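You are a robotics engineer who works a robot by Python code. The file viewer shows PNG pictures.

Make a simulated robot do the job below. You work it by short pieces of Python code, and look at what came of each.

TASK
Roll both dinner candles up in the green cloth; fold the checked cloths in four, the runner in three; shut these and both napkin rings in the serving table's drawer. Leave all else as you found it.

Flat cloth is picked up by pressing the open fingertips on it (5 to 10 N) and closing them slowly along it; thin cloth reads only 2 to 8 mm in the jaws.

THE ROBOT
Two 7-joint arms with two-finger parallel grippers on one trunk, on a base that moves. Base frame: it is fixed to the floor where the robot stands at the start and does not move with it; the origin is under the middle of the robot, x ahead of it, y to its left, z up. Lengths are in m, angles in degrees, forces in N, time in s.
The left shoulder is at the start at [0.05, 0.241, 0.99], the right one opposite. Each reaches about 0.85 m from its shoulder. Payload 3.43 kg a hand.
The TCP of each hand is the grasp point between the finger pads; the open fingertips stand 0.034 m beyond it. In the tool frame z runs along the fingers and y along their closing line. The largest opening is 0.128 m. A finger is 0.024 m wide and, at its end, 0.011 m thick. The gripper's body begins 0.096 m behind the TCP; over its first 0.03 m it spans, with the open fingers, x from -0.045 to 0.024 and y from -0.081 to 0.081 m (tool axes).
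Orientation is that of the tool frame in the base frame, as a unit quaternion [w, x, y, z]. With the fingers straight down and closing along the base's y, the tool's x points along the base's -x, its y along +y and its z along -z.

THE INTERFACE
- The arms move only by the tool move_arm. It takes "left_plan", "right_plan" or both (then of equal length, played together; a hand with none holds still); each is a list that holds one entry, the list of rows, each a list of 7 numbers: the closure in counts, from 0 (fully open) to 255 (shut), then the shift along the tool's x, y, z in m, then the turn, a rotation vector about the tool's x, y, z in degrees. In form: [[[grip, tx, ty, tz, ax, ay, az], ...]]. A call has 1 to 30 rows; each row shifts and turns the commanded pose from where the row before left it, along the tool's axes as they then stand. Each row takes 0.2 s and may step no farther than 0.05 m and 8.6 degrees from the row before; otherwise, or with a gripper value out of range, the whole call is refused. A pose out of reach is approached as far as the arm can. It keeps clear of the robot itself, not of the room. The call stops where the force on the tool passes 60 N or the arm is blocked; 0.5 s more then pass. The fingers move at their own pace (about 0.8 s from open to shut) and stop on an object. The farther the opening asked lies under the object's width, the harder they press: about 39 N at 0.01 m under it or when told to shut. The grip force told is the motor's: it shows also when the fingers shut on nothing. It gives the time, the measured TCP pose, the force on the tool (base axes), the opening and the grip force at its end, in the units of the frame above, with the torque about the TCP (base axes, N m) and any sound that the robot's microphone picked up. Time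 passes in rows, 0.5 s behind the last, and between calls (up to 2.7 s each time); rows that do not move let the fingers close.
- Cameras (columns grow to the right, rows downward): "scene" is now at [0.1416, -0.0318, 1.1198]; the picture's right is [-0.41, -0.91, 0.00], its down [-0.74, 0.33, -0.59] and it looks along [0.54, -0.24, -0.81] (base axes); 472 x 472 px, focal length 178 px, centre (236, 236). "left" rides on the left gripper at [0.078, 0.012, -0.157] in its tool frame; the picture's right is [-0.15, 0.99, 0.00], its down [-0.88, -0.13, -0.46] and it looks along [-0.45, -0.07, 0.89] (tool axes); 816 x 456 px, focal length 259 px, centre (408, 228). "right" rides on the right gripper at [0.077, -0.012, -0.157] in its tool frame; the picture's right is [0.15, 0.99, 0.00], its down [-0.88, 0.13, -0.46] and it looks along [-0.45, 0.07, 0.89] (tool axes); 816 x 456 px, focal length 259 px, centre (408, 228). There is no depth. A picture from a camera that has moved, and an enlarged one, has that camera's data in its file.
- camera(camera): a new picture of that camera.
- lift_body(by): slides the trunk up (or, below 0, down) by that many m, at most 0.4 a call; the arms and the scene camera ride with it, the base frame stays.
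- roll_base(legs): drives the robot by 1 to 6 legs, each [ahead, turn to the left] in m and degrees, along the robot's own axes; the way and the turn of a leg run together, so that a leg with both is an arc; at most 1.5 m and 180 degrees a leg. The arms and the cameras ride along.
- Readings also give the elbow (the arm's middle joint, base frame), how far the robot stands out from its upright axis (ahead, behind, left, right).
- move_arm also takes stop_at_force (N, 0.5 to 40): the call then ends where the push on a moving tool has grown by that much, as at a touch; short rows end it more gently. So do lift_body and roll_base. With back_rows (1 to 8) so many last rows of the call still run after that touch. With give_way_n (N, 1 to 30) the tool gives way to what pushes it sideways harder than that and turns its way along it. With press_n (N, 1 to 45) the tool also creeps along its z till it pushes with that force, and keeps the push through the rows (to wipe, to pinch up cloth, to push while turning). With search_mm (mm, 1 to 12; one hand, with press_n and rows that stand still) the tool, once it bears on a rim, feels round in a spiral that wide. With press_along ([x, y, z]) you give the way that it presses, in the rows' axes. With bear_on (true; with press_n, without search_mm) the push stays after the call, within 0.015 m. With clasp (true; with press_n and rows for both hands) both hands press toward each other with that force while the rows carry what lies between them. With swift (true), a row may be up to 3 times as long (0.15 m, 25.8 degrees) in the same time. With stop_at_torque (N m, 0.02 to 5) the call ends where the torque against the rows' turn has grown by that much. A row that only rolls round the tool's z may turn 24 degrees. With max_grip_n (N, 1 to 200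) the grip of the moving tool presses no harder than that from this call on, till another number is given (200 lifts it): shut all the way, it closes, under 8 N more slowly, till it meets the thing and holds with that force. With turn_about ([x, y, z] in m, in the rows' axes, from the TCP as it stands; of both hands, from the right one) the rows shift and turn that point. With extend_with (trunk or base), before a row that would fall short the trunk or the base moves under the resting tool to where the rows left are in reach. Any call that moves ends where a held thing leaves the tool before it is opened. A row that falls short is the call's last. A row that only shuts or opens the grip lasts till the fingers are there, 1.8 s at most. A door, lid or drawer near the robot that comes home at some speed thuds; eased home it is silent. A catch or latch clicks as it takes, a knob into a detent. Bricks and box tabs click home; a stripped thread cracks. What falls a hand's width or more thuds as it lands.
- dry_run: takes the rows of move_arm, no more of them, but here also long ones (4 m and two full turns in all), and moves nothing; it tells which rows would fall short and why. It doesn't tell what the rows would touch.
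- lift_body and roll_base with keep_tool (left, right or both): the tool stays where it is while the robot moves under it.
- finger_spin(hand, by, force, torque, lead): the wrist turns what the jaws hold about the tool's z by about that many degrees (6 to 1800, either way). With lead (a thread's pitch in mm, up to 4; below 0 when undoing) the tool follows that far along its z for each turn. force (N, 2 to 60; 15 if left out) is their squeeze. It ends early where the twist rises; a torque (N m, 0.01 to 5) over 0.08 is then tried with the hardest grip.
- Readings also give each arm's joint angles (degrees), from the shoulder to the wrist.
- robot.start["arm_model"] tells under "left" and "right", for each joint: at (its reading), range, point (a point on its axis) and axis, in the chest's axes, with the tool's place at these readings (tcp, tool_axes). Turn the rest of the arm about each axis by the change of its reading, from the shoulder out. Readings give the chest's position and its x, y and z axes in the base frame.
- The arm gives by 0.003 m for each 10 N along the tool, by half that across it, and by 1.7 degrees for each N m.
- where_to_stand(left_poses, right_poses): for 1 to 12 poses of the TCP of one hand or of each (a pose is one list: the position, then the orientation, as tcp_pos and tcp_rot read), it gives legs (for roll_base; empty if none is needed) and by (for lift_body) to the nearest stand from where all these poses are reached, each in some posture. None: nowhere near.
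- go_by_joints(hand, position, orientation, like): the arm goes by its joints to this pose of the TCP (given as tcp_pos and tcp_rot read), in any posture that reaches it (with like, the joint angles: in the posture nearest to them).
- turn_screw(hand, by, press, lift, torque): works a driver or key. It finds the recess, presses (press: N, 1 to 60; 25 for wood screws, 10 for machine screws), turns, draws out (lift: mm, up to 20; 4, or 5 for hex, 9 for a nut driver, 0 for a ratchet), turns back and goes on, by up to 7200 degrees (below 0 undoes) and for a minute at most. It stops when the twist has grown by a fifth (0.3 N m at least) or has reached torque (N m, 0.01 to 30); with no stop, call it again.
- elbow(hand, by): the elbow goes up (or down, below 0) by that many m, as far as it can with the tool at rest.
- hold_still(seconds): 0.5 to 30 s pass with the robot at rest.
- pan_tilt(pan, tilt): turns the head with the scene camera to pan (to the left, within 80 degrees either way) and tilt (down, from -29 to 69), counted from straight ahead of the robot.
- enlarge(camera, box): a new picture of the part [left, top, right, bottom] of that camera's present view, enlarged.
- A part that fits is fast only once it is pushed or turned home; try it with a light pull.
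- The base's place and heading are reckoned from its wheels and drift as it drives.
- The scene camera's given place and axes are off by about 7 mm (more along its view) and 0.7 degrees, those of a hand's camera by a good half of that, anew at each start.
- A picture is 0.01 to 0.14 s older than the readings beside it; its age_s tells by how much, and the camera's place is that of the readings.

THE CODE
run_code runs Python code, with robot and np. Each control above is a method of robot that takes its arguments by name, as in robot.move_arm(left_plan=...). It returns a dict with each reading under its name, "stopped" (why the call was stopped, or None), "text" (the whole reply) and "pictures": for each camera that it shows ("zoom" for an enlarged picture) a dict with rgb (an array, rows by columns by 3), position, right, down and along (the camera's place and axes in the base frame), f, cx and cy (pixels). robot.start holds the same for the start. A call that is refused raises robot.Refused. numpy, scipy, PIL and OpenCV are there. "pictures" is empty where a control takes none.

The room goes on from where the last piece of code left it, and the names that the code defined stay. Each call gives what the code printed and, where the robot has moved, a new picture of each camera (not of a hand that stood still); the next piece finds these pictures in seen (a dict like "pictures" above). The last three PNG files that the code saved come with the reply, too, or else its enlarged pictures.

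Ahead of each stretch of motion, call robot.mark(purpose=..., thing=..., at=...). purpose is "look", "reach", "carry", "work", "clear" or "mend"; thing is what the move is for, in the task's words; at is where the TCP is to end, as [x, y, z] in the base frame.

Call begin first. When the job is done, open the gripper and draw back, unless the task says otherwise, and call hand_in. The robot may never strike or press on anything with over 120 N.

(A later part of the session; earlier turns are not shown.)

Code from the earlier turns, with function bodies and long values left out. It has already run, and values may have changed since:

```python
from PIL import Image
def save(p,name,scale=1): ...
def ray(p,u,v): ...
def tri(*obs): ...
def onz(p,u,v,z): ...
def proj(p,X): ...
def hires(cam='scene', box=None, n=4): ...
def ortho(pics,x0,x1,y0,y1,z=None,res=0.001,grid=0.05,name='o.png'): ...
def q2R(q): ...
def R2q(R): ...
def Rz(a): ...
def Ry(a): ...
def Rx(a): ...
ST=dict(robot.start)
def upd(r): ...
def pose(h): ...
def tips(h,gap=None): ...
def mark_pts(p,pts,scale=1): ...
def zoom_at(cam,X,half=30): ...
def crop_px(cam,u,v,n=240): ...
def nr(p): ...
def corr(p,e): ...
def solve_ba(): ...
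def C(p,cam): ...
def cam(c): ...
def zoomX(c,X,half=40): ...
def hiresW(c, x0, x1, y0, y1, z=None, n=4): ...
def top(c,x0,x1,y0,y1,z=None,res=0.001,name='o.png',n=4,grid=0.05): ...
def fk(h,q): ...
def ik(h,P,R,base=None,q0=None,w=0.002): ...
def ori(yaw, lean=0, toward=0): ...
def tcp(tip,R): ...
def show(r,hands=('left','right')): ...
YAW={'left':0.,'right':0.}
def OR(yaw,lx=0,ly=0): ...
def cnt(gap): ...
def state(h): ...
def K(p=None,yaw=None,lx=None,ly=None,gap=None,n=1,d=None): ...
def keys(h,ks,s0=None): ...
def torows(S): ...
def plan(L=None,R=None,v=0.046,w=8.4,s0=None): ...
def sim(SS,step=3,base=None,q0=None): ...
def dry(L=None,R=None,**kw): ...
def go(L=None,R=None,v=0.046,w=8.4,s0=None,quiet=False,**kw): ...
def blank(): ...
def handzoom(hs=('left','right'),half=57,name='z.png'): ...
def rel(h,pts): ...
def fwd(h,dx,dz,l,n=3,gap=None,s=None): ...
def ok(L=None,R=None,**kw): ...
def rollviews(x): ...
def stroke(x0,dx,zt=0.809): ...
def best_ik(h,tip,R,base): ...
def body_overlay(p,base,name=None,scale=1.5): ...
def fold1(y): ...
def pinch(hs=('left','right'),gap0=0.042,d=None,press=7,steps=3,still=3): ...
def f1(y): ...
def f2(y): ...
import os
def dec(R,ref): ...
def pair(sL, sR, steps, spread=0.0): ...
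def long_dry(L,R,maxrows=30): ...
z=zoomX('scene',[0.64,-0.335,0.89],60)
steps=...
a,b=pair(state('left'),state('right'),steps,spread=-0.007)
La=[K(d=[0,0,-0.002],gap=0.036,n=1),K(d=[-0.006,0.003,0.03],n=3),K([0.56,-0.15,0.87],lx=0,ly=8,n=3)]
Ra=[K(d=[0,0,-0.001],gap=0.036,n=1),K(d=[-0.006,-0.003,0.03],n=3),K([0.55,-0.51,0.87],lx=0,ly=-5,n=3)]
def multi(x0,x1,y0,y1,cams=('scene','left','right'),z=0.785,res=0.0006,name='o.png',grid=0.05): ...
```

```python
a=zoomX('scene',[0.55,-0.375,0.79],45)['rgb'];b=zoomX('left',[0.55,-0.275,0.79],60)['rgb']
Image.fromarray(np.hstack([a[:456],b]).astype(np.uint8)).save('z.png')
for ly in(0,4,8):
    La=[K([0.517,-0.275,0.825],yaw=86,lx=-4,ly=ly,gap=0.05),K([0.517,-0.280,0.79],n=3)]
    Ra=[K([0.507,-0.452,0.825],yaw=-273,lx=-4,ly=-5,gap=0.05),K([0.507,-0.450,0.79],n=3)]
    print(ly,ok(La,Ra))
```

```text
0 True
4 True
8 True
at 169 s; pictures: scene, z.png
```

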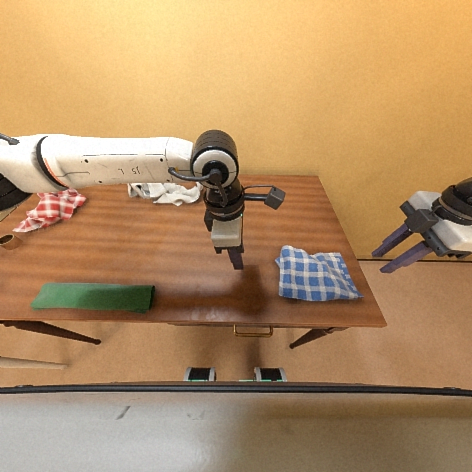

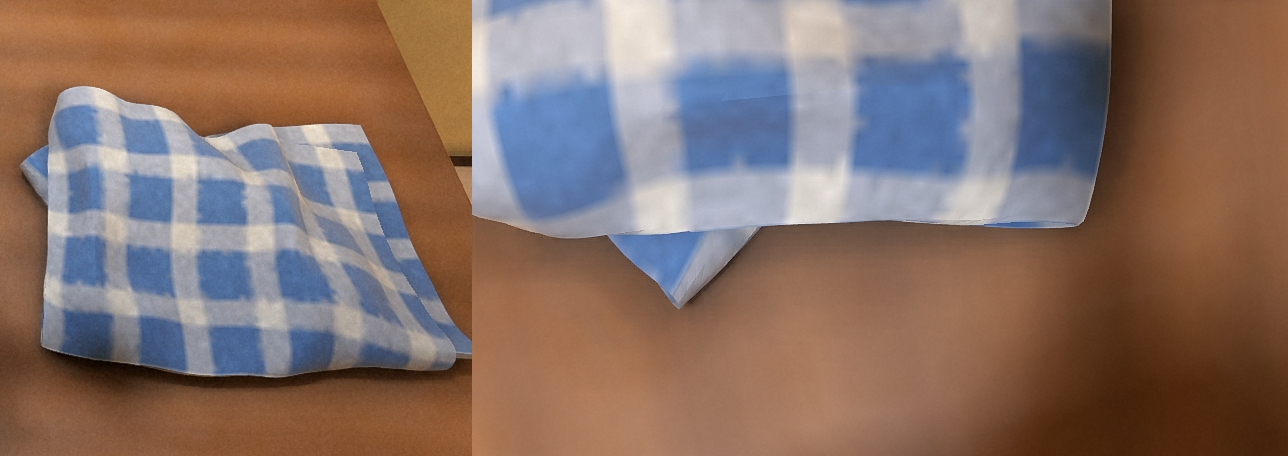

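```python
za=zoomX('scene',[0.55,-0.375,0.79],45);zb=zoomX('left',[0.55,-0.275,0.79],60);zc=zoomX('right',[0.5,-0.47,0.79],50)
print('spine left end',tri((za,42,347),(zb,611,224)),'poke',tri((za,20,162),(zb,207,308)))
save(zc,'z.png');print(onz(za,455,365,0.79),onz(za,270,376,0.79),onz(za,270,376,0.80))
```

```text
spine left end (array([ 0.4998, -0.2585,  0.7835]), array([0.0013, 0.0013])) poke (array([ 0.6028, -0.2592,  0.7973]), array([0.0014, 0.0014]))
[ 0.48710262 -0.46721446  0.79      ] [ 0.48209186 -0.37117976  0.79      ] [ 0.47879543 -0.36631646  0.8       ]
at 169 s; pictures: z.png
```

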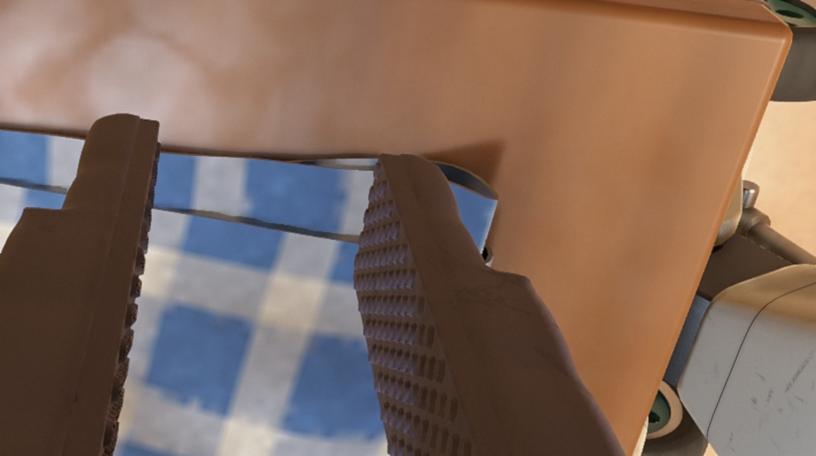

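```python
robot.mark(purpose="mend",thing="blue checked cloth",at=[0.535,-0.276,0.818])
La=[K([0.511,-0.272,0.82],yaw=85,lx=-4,ly=2,gap=0.046),K([0.513,-0.276,0.788],n=4)]
Ra=[K([0.502,-0.454,0.82],yaw=-272,lx=-4,ly=-4,gap=0.046),K([0.504,-0.452,0.788],n=4)]
if ok(La,Ra):
    go(La,Ra,quiet=True)
    r=go([K(n=5)],[K(n=5)],press_n=7)
    print(ST['left_moment'],ST['right_moment'])
handzoom(half=70)
```

```text
t 172.1 stopped: None
left tip [ 0.5129 -0.2754  0.7826] z [ 0.07 -0.03 -1.  ] F [-0.5, 0.9, 7.1] gap 0.0462 gf 0.1 q [87, -10, -102, 88, -97, 78, 6]
right tip [ 0.5048 -0.4519  0.783 ] z [ 0.07  0.07 -1.  ] F [0.3, -0.6, 8.3] gap 0.0459 gf 0.3 q [72, 81, -88, 130, -103, 74, 142]
left joints allow a turn about the tool's z of: [170.0, -170.0] | right joints allow a turn about the tool's z of: [30.0, -310.0]
  err left [ 0.2  0.  -4.5  0.   0.2 -0. ] rows 5
  err right [-0.1  0.2 -5.3 -0.2  0.2  0.1] rows 5
[-0.02, -0.02, -0.06] [-0.17, 0.59, 0.11]
at 172 s; pictures: scene, right, left, z.png
```

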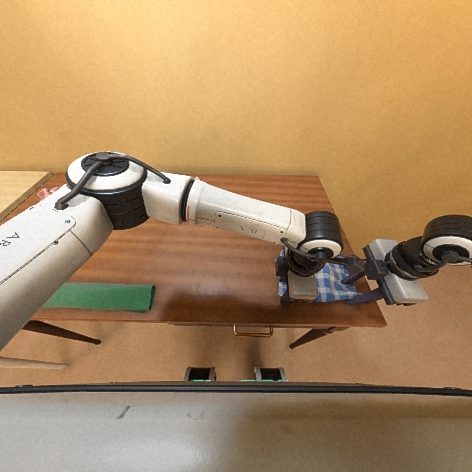

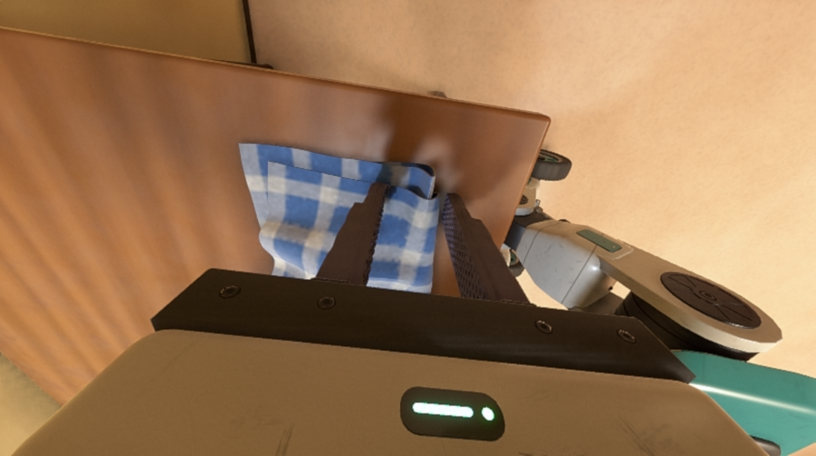

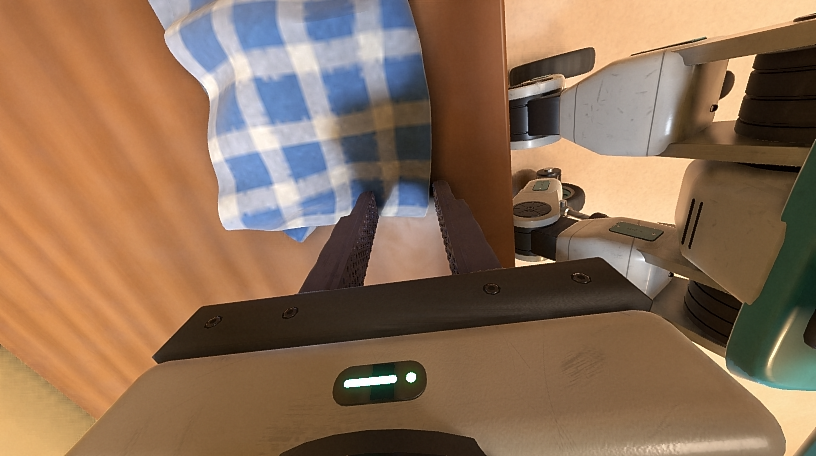

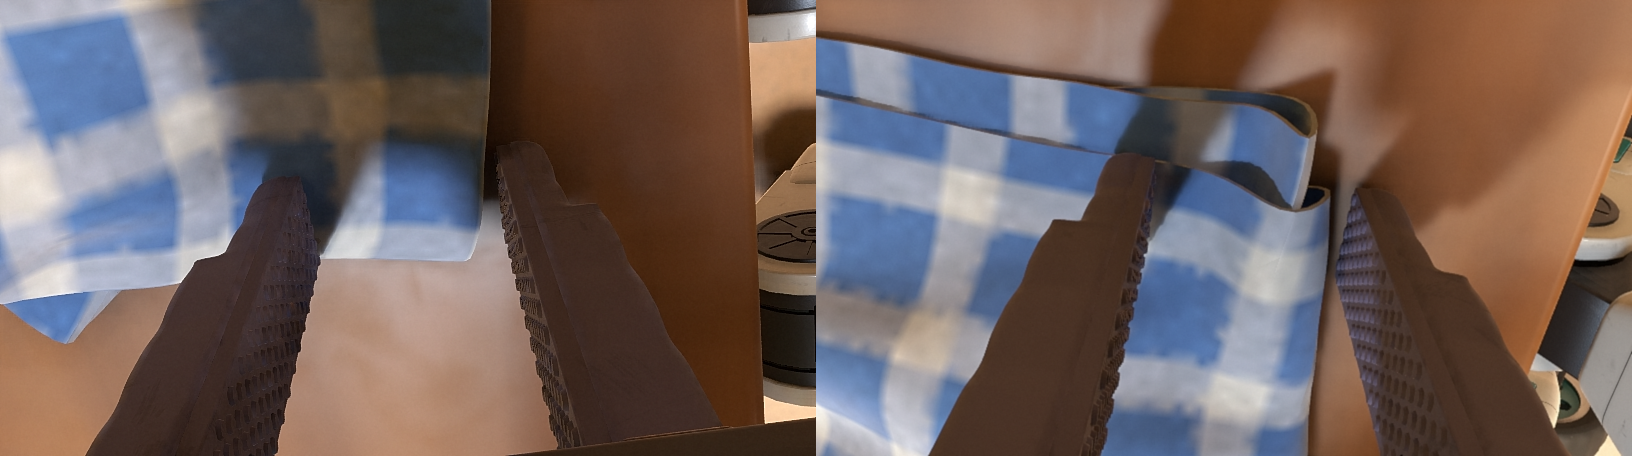

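```python
def bull(dirs,gap0=0.046,press=7,frac=0.42):
    ks={}
    for h,u in dirs.items():
        u=np.array([u[0],u[1],0.]);ks[h]=[K(d=u*(gap0-0.015)*frac,gap=0.015,n=4),K(d=u*0.008*frac,gap=0.0,n=1),K(n=1)]
    return go(ks.get('left'),ks.get('right'),press_n=press)
r=bull({'left':(1,-0.08),'right':(1,-0.03)})
handzoom(half=70)
```

```text
t 174.2 stopped: None
left tip [ 0.528  -0.2784  0.7848] z [ 0.07 -0.03 -1.  ] F [-3.6, 1.1, 11.8] gap 0.0081 gf 37.1 q [87, -10, -101, 86, -96, 78, 2]
right tip [ 0.5214 -0.4518  0.7837] z [ 0.07  0.07 -0.99] F [-1.5, -2.0, 6.3] gap 0.0081 gf 11.6 q [72, 79, -87, 127, -103, 75, 141]
left joints allow a turn about the tool's z of: [170.0, -170.0] | right joints allow a turn about the tool's z of: [30.0, -310.0]
  err left [-1.2 -1.7  2.2 -0.5 -0.2  0.3] rows 6
  err right [ 0.3  0.5  0.7  0.  -0.2 -0.1] rows 6
at 174 s; pictures: scene, right, left, z.png
```

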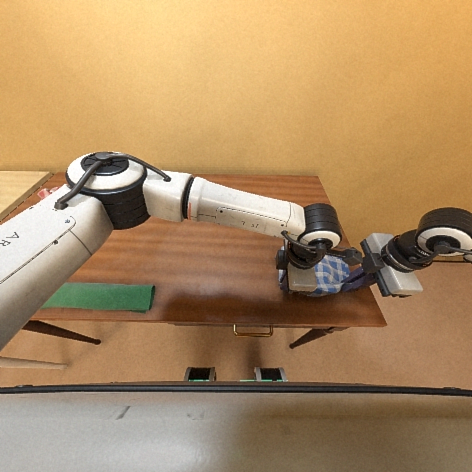

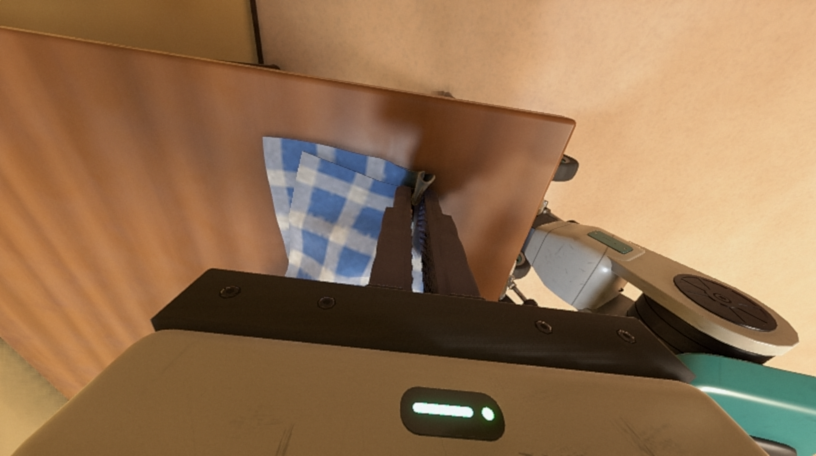

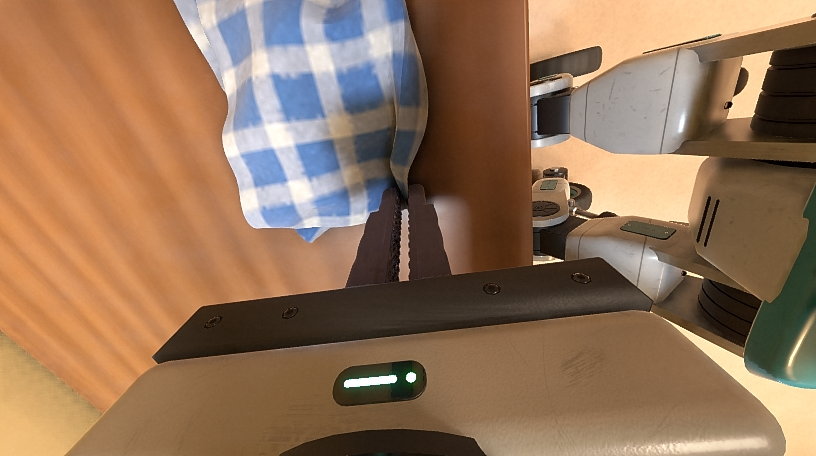

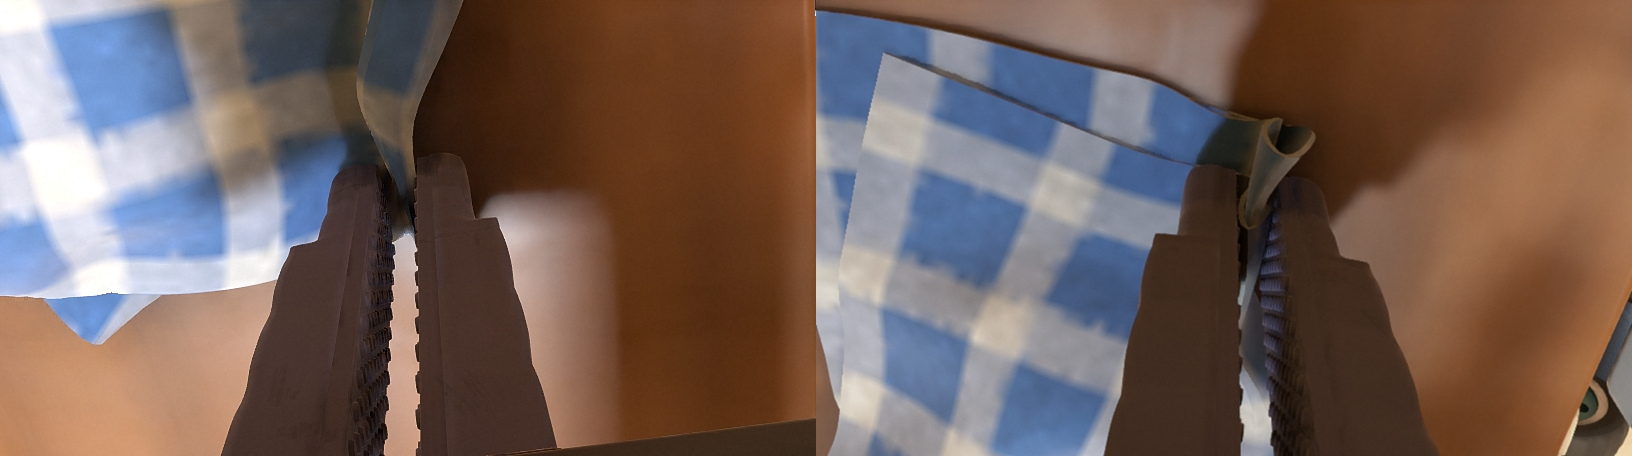

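```python
sL,sR=state('left'),state('right')
steps=[([0.545,-0.355,0.86],0,2,4),([0.625,-0.335,0.945],2,4,5)]
a,b=pair(sL,sR,steps,spread=0.004)
if ok(a,b): r=go(a,b)
z=zoomX('scene',[0.625,-0.335,0.88],60);b_=zoomX('left',[0.625,-0.28,0.89],110)['rgb']
Image.fromarray(np.hstack([z['rgb'][:456],b_]).astype(np.uint8)).save('z.png')
```

```text
t 176.5 stopped: None
left tip [ 0.6267 -0.2451  0.9409] z [ 0.   -0.02 -1.  ] F [-0.1, 0.1, -0.3] gap 0.0033 gf 39.4 q [100, -7, -88, 66, -81, 94, -19]
right tip [ 0.6254 -0.4247  0.9425] z [-0.    0.07 -1.  ] F [-1.2, 0.4, -1.1] gap 0.007 gf 6.5 q [91, 57, -76, 101, -84, 101, 135]
left joints allow a turn about the tool's z of: [150.0, -190.0] | right joints allow a turn about the tool's z of: [30.0, -300.0]
  err left [ 1.5  1.1 -4.7 -0.1  0.1 -0.4] rows 9
  err right [ 0.6 -0.9 -1.9 -0.2  0.4 -0.2] rows 9
at 179 s; pictures: scene, right, left, z.png
```

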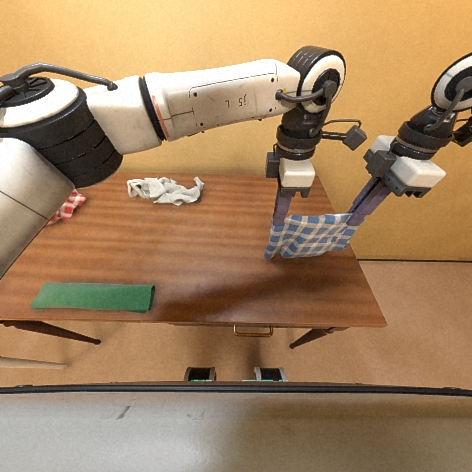

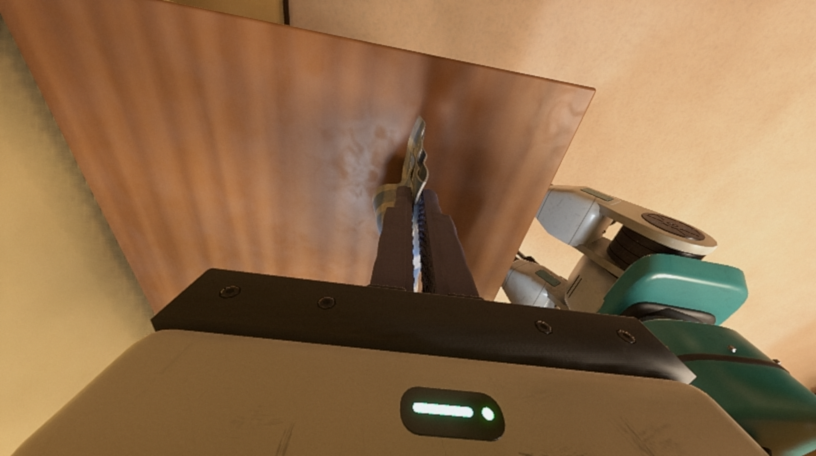

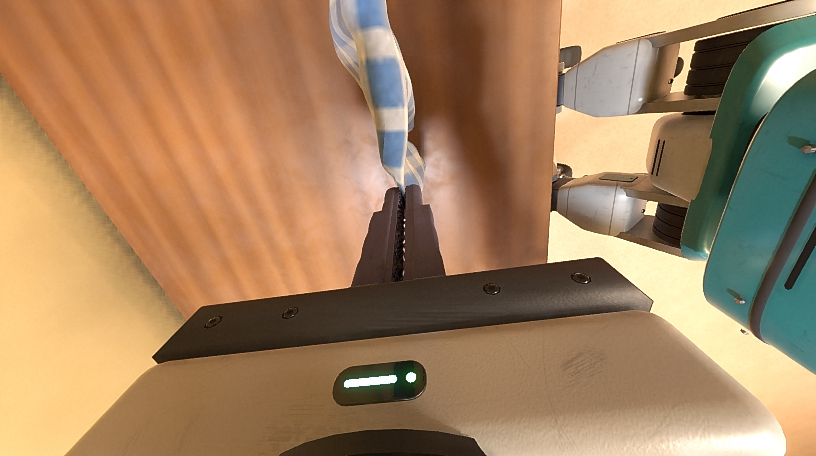

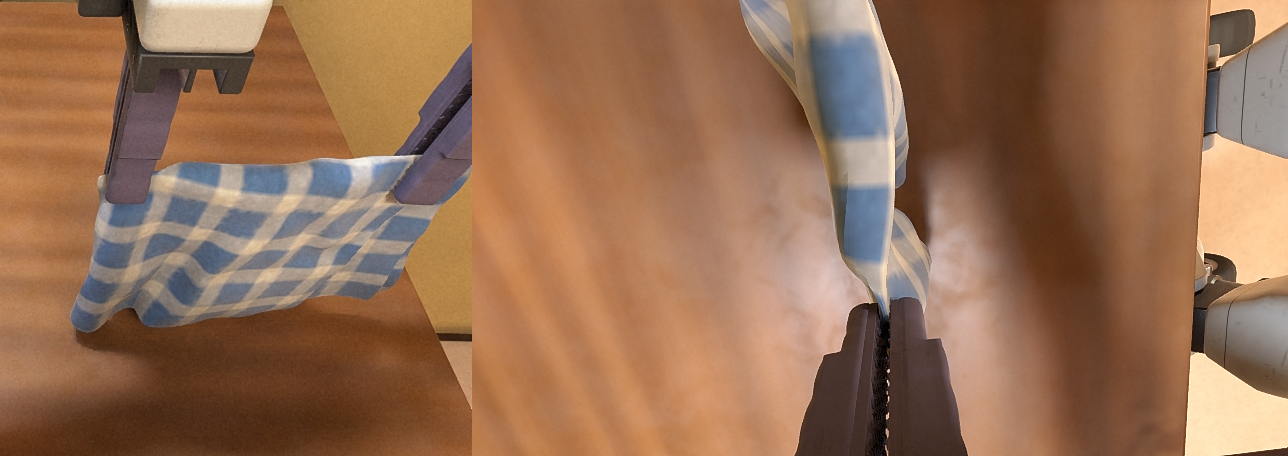

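```python
La=[K(d=[0.002,0.004,0.016],n=3)];Ra=[K(d=[0,-0.002,0.0],n=3)]
r=go(La,Ra)
z=zoomX('scene',[0.625,-0.335,0.88],60);b_=zoomX('left',[0.625,-0.28,0.89],110)['rgb']
Image.fromarray(np.hstack([z['rgb'][:456],b_]).astype(np.uint8)).save('z.png')
```

```text
t 180.4 stopped: None
left tip [ 0.6288 -0.2416  0.957 ] z [ 0.   -0.03 -1.  ] F [1.0, -1.6, -0.6] gap 0.0033 gf 39.0 q [101, -6, -86, 66, -80, 95, -20]
right tip [ 0.6256 -0.4258  0.942 ] z [ 0.    0.08 -1.  ] F [-1.2, 2.2, -1.2] gap 0.007 gf 6.6 q [91, 57, -76, 101, -84, 101, 134]
left joints allow a turn about the tool's z of: [150.0, -190.0] | right joints allow a turn about the tool's z of: [30.0, -300.0]
  err left [ 0.1 -0.5  0.1  0.   0.   0.2] rows 3
  err right [ 0.2  0.8 -0.5  0.  -0.2 -0.1] rows 3
at 181 s; pictures: scene, left, z.png
```

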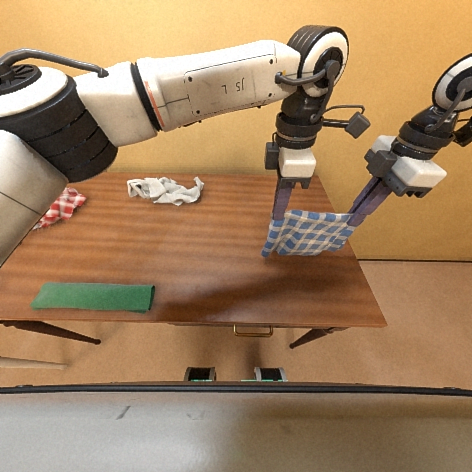

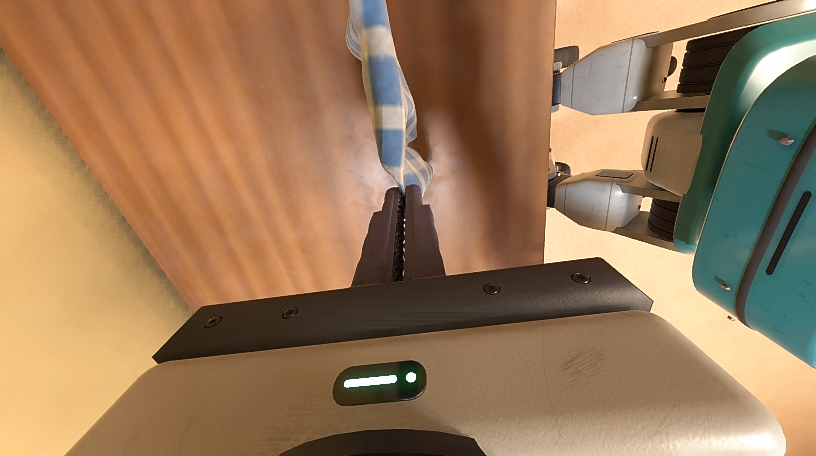

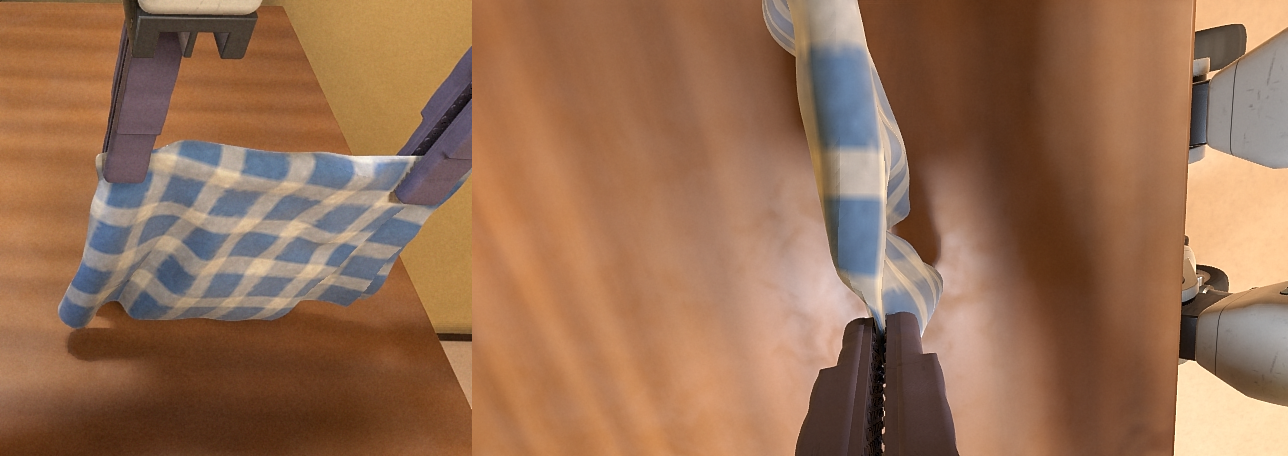

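```python
steps=[([0.655,-0.322,0.937],0,0,3),([0.637,-0.350,0.915],0,-1,4),([0.595,-0.368,0.868],0,-2,5),([0.530,-0.374,0.808],0,-4,6),([0.512,-0.375,0.796],0,-5,3)]
a,b=pair(state('left'),state('right'),steps,spread=-0.001)
for k,dz,l in zip(a,(0,0,-0.003,-0.008,-0.011),(3,6,7,5,4)): k['p'][2]+=dz;k['ly']=l
if ok(a,b): r=go(a,b)
handzoom(half=130)
```

```text
t 185.3 stopped: None
left tip [ 0.5143 -0.284   0.7938] z [ 0.09 -0.08 -0.99] F [1.1, 0.4, 3.1] gap 0.0033 gf 38.8 q [88, -9, -100, 91, -98, 77, 9]
right tip [ 0.5106 -0.4678  0.788 ] z [ 0.09  0.08 -0.99] F [-0.3, 0.8, -0.2] gap 0.007 gf 7.6 q [69, 84, -84, 129, -102, 73, 136]
left joints allow a turn about the tool's z of: [180.0, -180.0] | right joints allow a turn about the tool's z of: [30.0, -300.0]
  err left [ 0.7 -0.6  1.4  0.3 -0.2  0.4] rows 21
  err right [ 0.2 -1.2 -0.5  0.1  0.  -0.3] rows 21
at 185 s; pictures: scene, right, left, z.png
```

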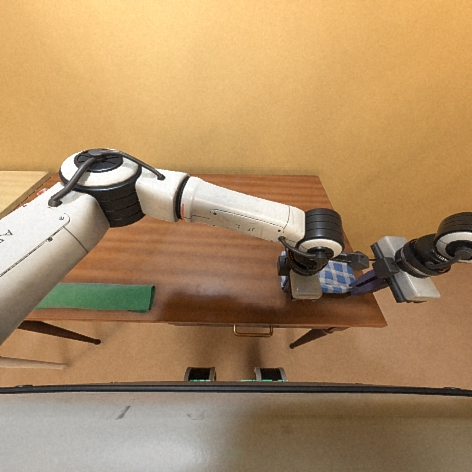

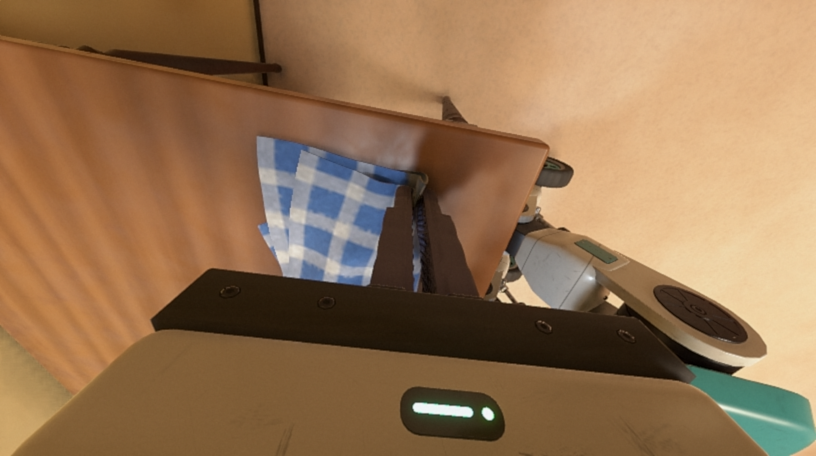

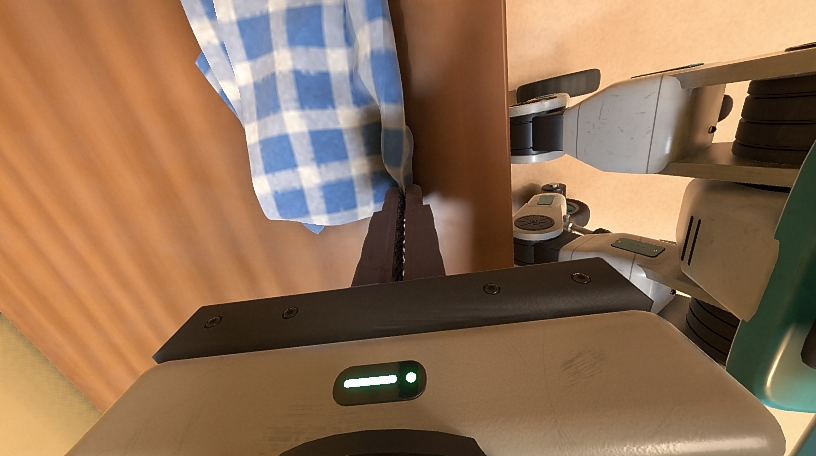

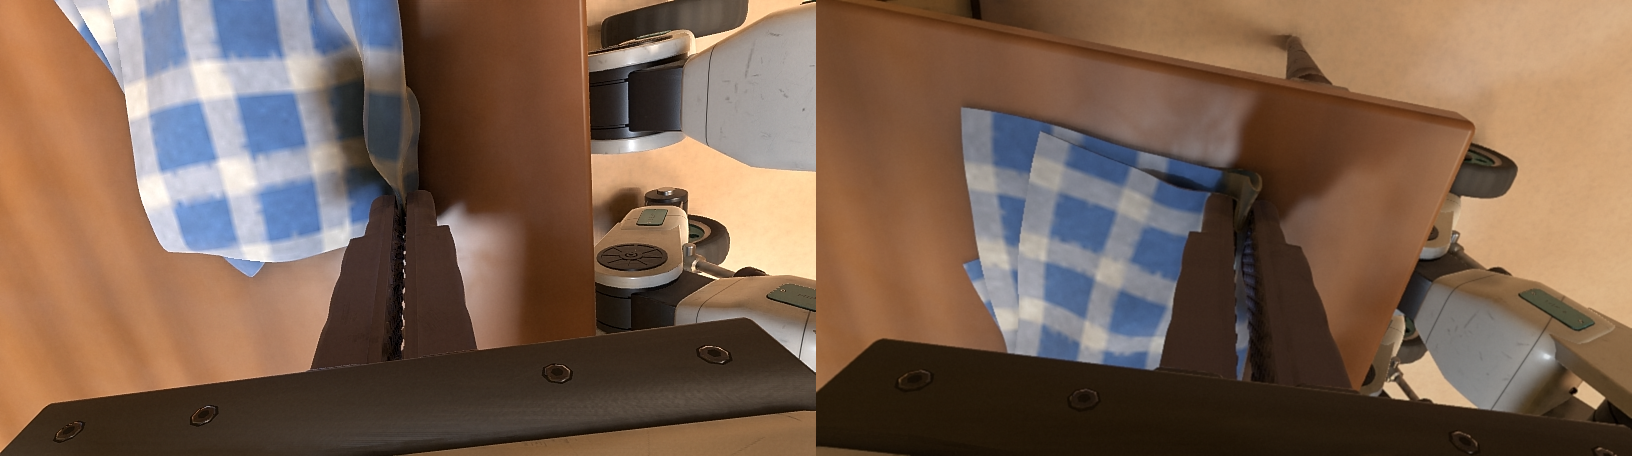

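```python
robot.mark(purpose="clear",thing="blue checked cloth",at=[0.6,-0.2,0.9])
go([K(gap=0.03,n=2),K(n=3)],[K(n=2),K(gap=0.05,d=[0.006,0,0],n=3)],press_n=3,quiet=True)
La=[K(d=[-0.003,0.003,0.035],n=3),K([0.60,-0.19,0.85],lx=0,ly=8,n=3)]
Ra=[K(d=[-0.003,-0.003,0.035],n=3),K([0.63,-0.53,0.86],lx=0,ly=-8,n=3)]
if ok(La,Ra): r=go(La,Ra)
a=zoomX('scene',[0.56,-0.375,0.79],48)['rgb'];b=zoomX('left',[0.58,-0.29,0.79],70)['rgb']
Image.fromarray(np.hstack([a[:456],b]).astype(np.uint8)).save('z.png')
```

```text
t 190.0 stopped: None
left tip [ 0.5998 -0.1901  0.8502] z [ 0.   -0.14 -0.99] F [1.2, 0.0, -0.4] gap 0.0303 gf 0.1 q [90, 12, -93, 92, -89, 79, -12]
right tip [ 0.6298 -0.5291  0.8599] z [-0.01  0.13 -0.99] F [-0.3, 0.8, -0.2] gap 0.0503 gf 0.2 q [77, 68, -74, 92, -87, 92, 113]
left joints allow a turn about the tool's z of: [160.0, -180.0] | right joints allow a turn about the tool's z of: [60.0, -280.0]
  err left [-0.2 -0.1  0.2 -0.1 -0.1  0.2] rows 8
  err right [-0.2  0.9 -0.1  0.2  0.4  0.3] rows 8
at 190 s; pictures: scene, right, left, z.png
```

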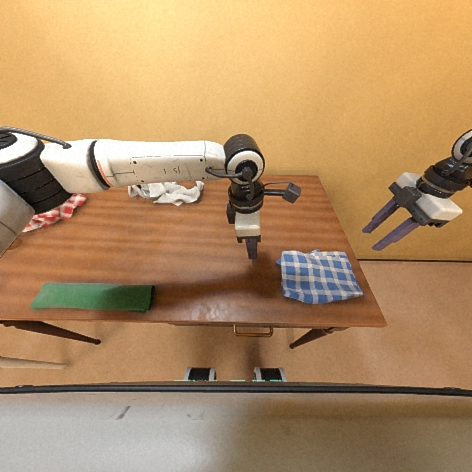

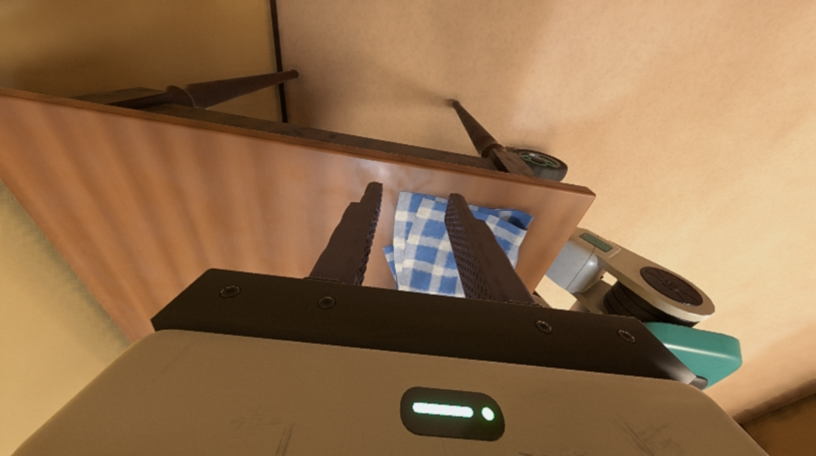

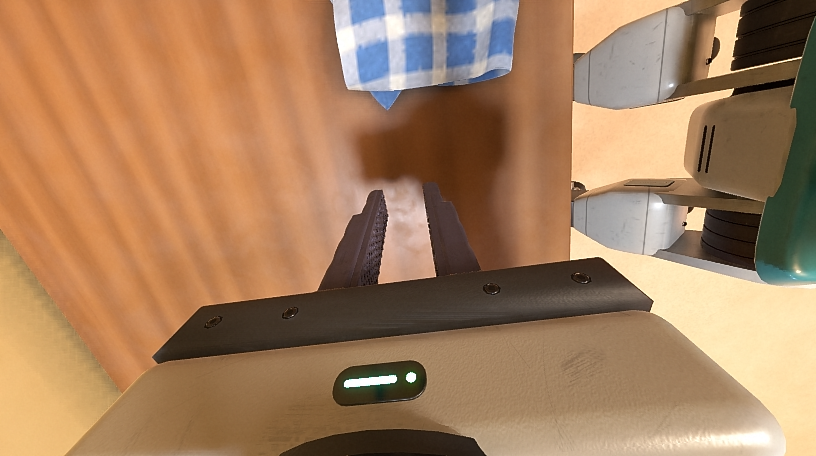

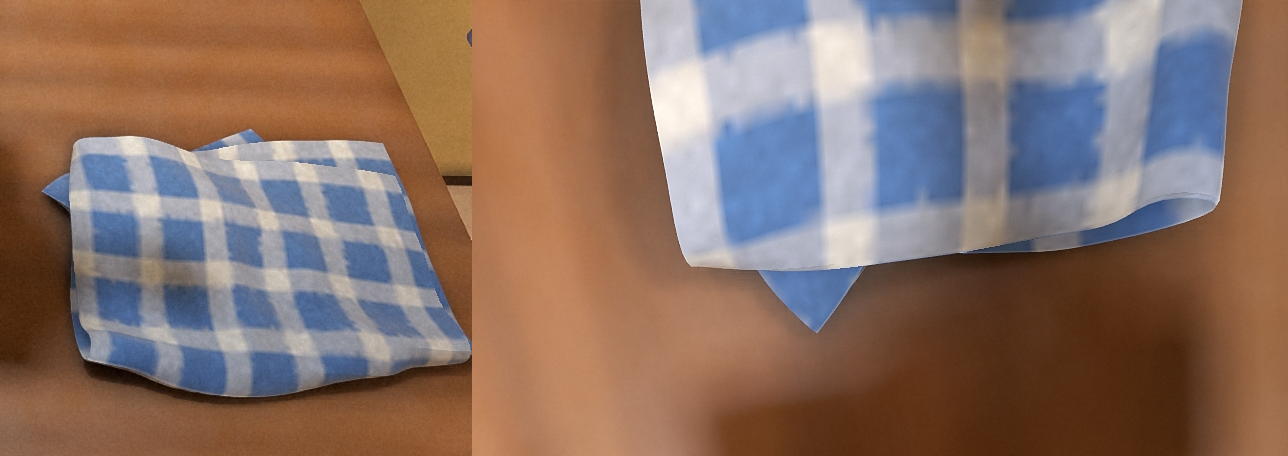

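```python
multi(0.43,0.70,-0.53,-0.22,cams=('scene','right'),z=0.783,res=0.0005,grid=0.02)
for hd in(0,-12,-20):
    b=(0.174,-0.137,hd,1.125)
    print(hd,[(l,best_ik('left',[0.60,-0.455,0.785],OR(90,0,l),b)) for l in(20,35)])
```

```text
0 [(20, (3.57, [75, -21, -90, 55, -100, 60, -14])), (35, (0.0, [81, -21, -104, 53, -76, 43, -22]))]
-12 [(20, (0.0, [87, -16, -104, 53, -81, 58, -10])), (35, (0.0, [85, -4, -106, 70, -87, 39, -5]))]
-20 [(20, (0.0, [89, -4, -106, 66, -84, 55, 0])), (35, (0.0, [80, 9, -99, 81, -101, 43, 5]))]
at 190 s; pictures: o.png
```

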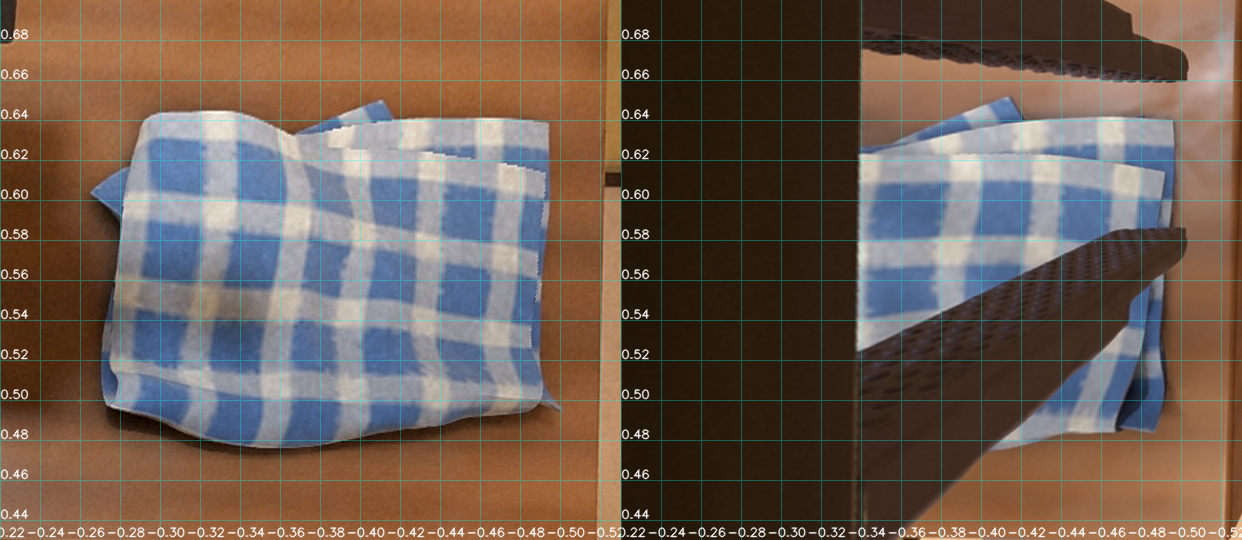

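```python
robot.mark(purpose="mend",thing="blue checked cloth",at=[0.59,-0.455,0.82])
for hd in(-15,-20,-25):
    b=(0.174,-0.137,hd,1.125)
    print(hd,[(yw,l,ik('left',tcp([0.589,-0.474,0.788],OR(yw,0,l)),OR(yw,0,l),b,[90,0,-100,70,-85,60,150])[:2]) for yw,l in((250,20),(240,25))])
b=(0.174,-0.137,-20,1.125)
print('R',ik('right',tcp([0.615,-0.478,0.785],OR(-270,0,-12)),OR(-270,0,-12),b))
```

```text
-15 [(250, 20, (array([  85.,  -15., -101.,   54.,  -86.,   59.,  154.]), 0.0)), (240, 25, (array([  85.,  -10., -101.,   61.,  -88.,   53.,  147.]), 0.0))]
-20 [(250, 20, (array([  87.,   -8., -102.,   62.,  -87.,   58.,  160.]), 0.0)), (240, 25, (array([  86.,   -3., -102.,   69.,  -91.,   52.,  153.]), 0.0))]
-25 [(250, 20, (array([  88.,   -0., -103.,   70.,  -89.,   57.,  165.]), 0.0)), (240, 25, (array([  87.,    4., -103.,   75.,  -93.,   51.,  158.]), 0.0))]
R (array([ 74.,  34., -79.,  76., -92.,  85., 109.]), 0.0, array([ 0.33, -0.62,  1.06]))
at 190 s; pictures: none, as the robot has not moved
```

```python
r=show(robot.roll_base(legs=[[0,-20]]),())
print(r['robot x, y, heading'])
YAW['left']-=20;YAW['right']-=20
La=[K([0.584,-0.472,0.825],yaw=250,lx=6.8,ly=18.8,gap=0.03)]
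Ra=[K([0.56,-0.66,0.87],yaw=-275,lx=0,ly=-10,gap=0.034)]
if ok(La,Ra): r=go(La,Ra)
multi(0.5,0.70,-0.53,-0.33,cams=('scene','left'),z=0.784,res=0.0004,grid=0.02)
```

```text
t 191.7 stopped: None
[0.1736, -0.1352, -20.8]
t 196.7 stopped: None
left tip [ 0.5834 -0.4723  0.8256] z [-0.12 -0.32 -0.94] F [0.1, -0.3, 0.7] gap 0.0303 gf 0.1 q [83, -6, -90, 58, -87, 69, 154]
right tip [ 0.56   -0.6601  0.87  ] z [ 0.    0.18 -0.98] F [-0.5, -0.2, -1.3] gap 0.0344 gf 0.1 q [82, 48, -74, 65, -89, 97, 91]
left joints allow a turn about the tool's z of: [320.0, -20.0] | right joints allow a turn about the tool's z of: [80.0, -260.0]
  err left [-0.6 -0.3  0.6 -0.1  0.   0.2] rows 22
  err right [ 0.  -0.1  0.  -0.  -0.2 -0.1] rows 22
at 197 s; pictures: scene, right, left, o.png
```

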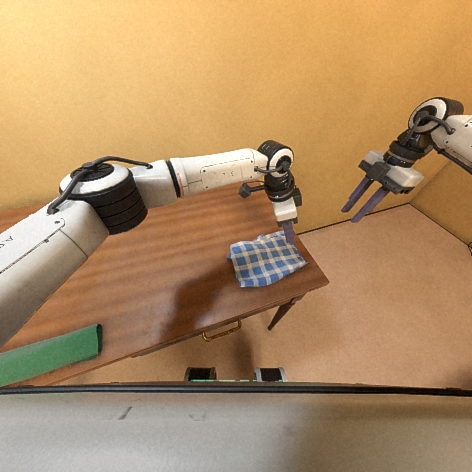

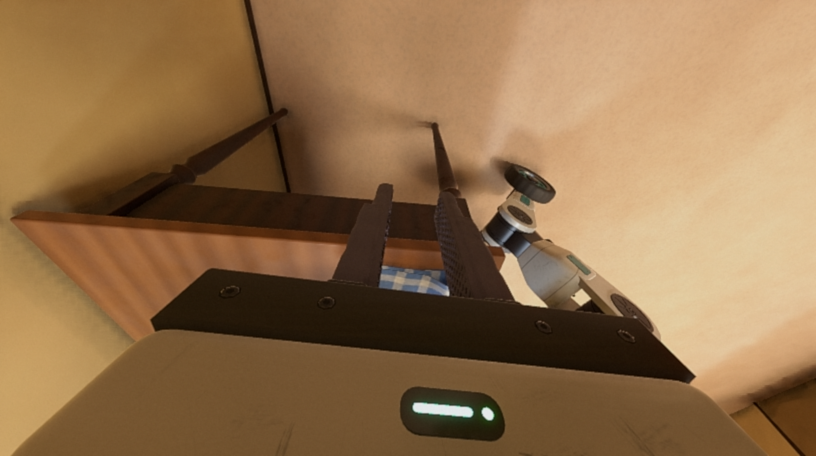

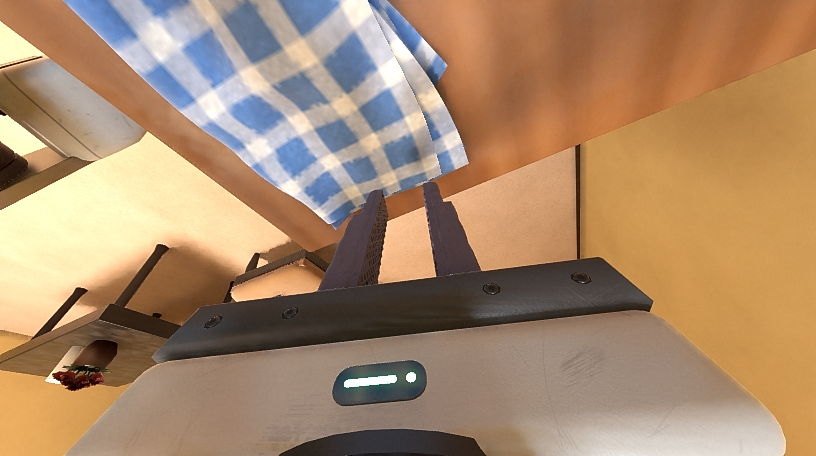

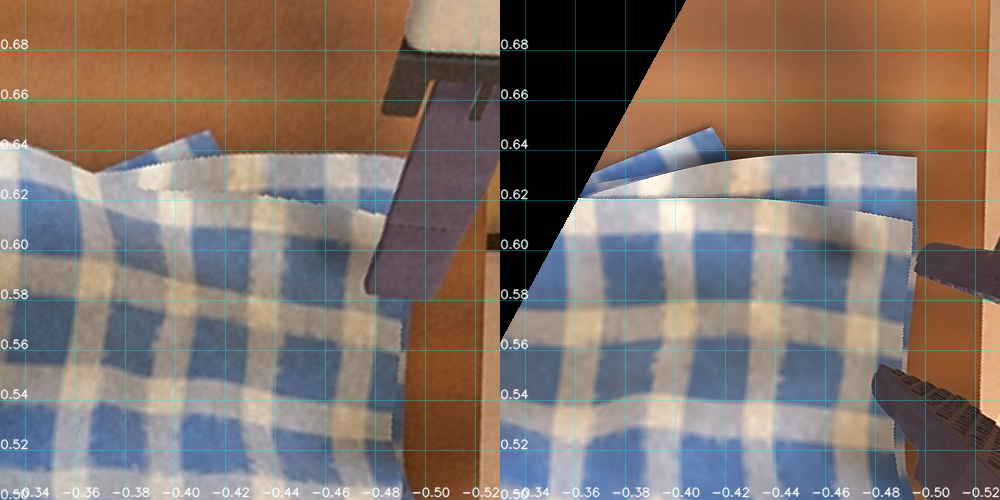

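```python
go([K([0.582,-0.481,0.791],n=3)],quiet=True)
r=go([K(n=4),K(gap=0.015,n=1),K(gap=0.0,n=1),K(n=1)],press_n=6)
r=go([K(d=[-0.004,0.012,0.03],n=3),K([0.545,-0.41,0.845],yaw=215,lx=0,ly=22,n=4)])
multi(0.45,0.70,-0.53,-0.28,cams=('scene','left'),z=0.784,res=0.0005,grid=0.02)
```

```text
t 200.0 stopped: None
left tip [ 0.5819 -0.4832  0.7875] z [-0.12 -0.33 -0.94] F [1.6, -0.2, 6.6] gap 0.0037 gf 38.9 q [80, -10, -91, 52, -89, 66, 150]
left joints allow a turn about the tool's z of: [320.0, -20.0]
  err left [-0.2 -2.6 -3.4  0.   0.1  0.2] rows 7
t 202.7 stopped: None
left tip [ 0.544  -0.4094  0.842 ] z [ 0.   -0.37 -0.93] F [1.0, -1.5, 0.1] gap 0.0022 gf 39.2 q [88, 8, -94, 93, -98, 65, 142]
left joints allow a turn about the tool's z of: [310.0, -30.0]
  err left [-1.   0.6 -3.  -0.2 -0.  -0.4] rows 9
at 203 s; pictures: scene, left, o.png
```

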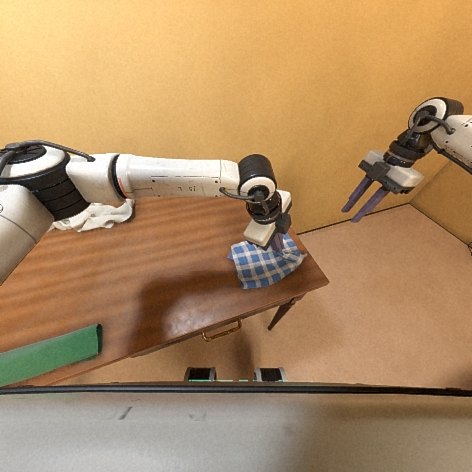

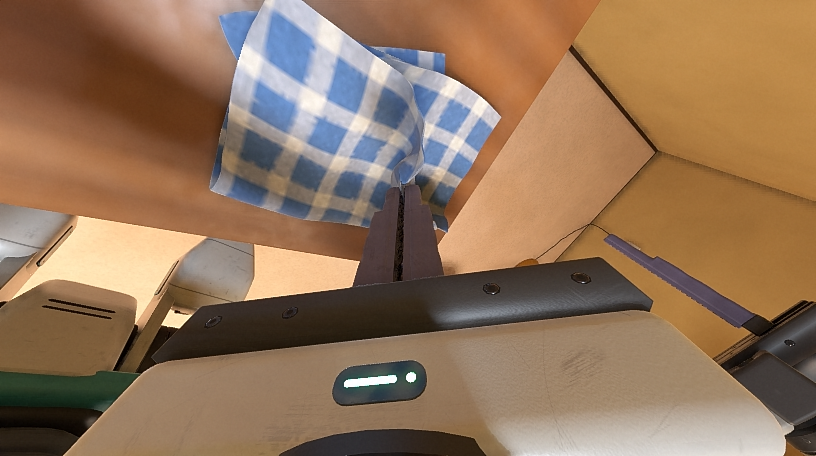

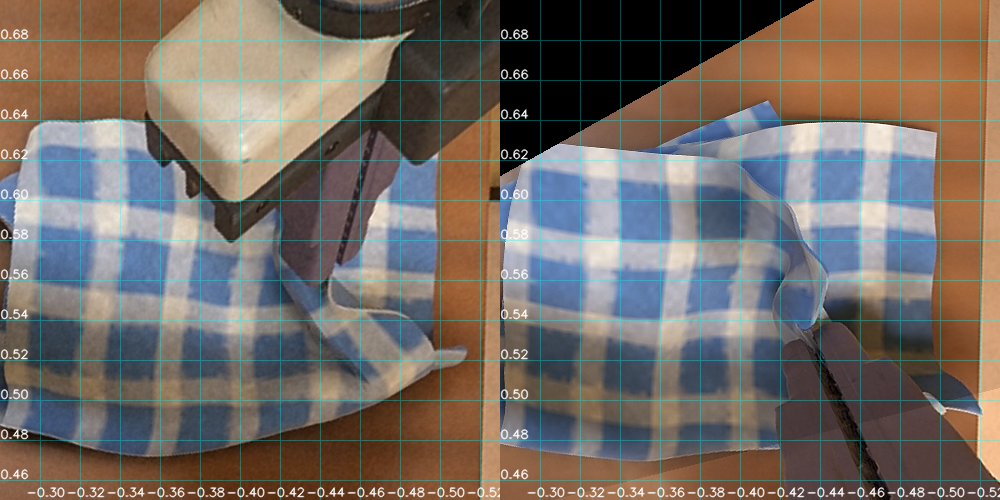

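```python
La=[K([0.54,-0.40,0.848],yaw=205,lx=-3,ly=32,n=4),K(n=3)]
Ra=[K([0.603,-0.488,0.82],yaw=-272,lx=-0.6,ly=-18,gap=0.03,n=4),K([0.603,-0.478,0.79],n=3)]
if ok(La,Ra):
    go(La,Ra,quiet=True)
    r=go(None,[K(n=4),K(gap=0.015,n=1),K(gap=0.0,n=1),K(n=1)],press_n=6)
    r=go(None,[K(d=[-0.003,0,0.035],n=3)])
handzoom(half=110)
```

```text
t 207.9 stopped: None
right tip [ 0.6031 -0.4749  0.7857] z [ 0.01  0.31 -0.95] F [-0.8, -0.3, 5.2] gap 0.0019 gf 38.8 q [71, 36, -75, 76, -88, 84, 108]
right joints allow a turn about the tool's z of: [60.0, -280.0]
  err right [ 1.   2.6 -4.  -0.2 -0.3  0.1] rows 7
t 209.0 stopped: None
right tip [ 0.5992 -0.4755  0.817 ] z [ 0.01  0.31 -0.95] F [0.2, -0.4, -1.1] gap 0.0019 gf 39.2 q [74, 38, -74, 78, -87, 87, 110]
right joints allow a turn about the tool's z of: [60.0, -280.0]
  err right [-0.9 -0.5 -3.7  0.   0.2  0.1] rows 3
at 209 s; pictures: scene, right, left, z.png
```

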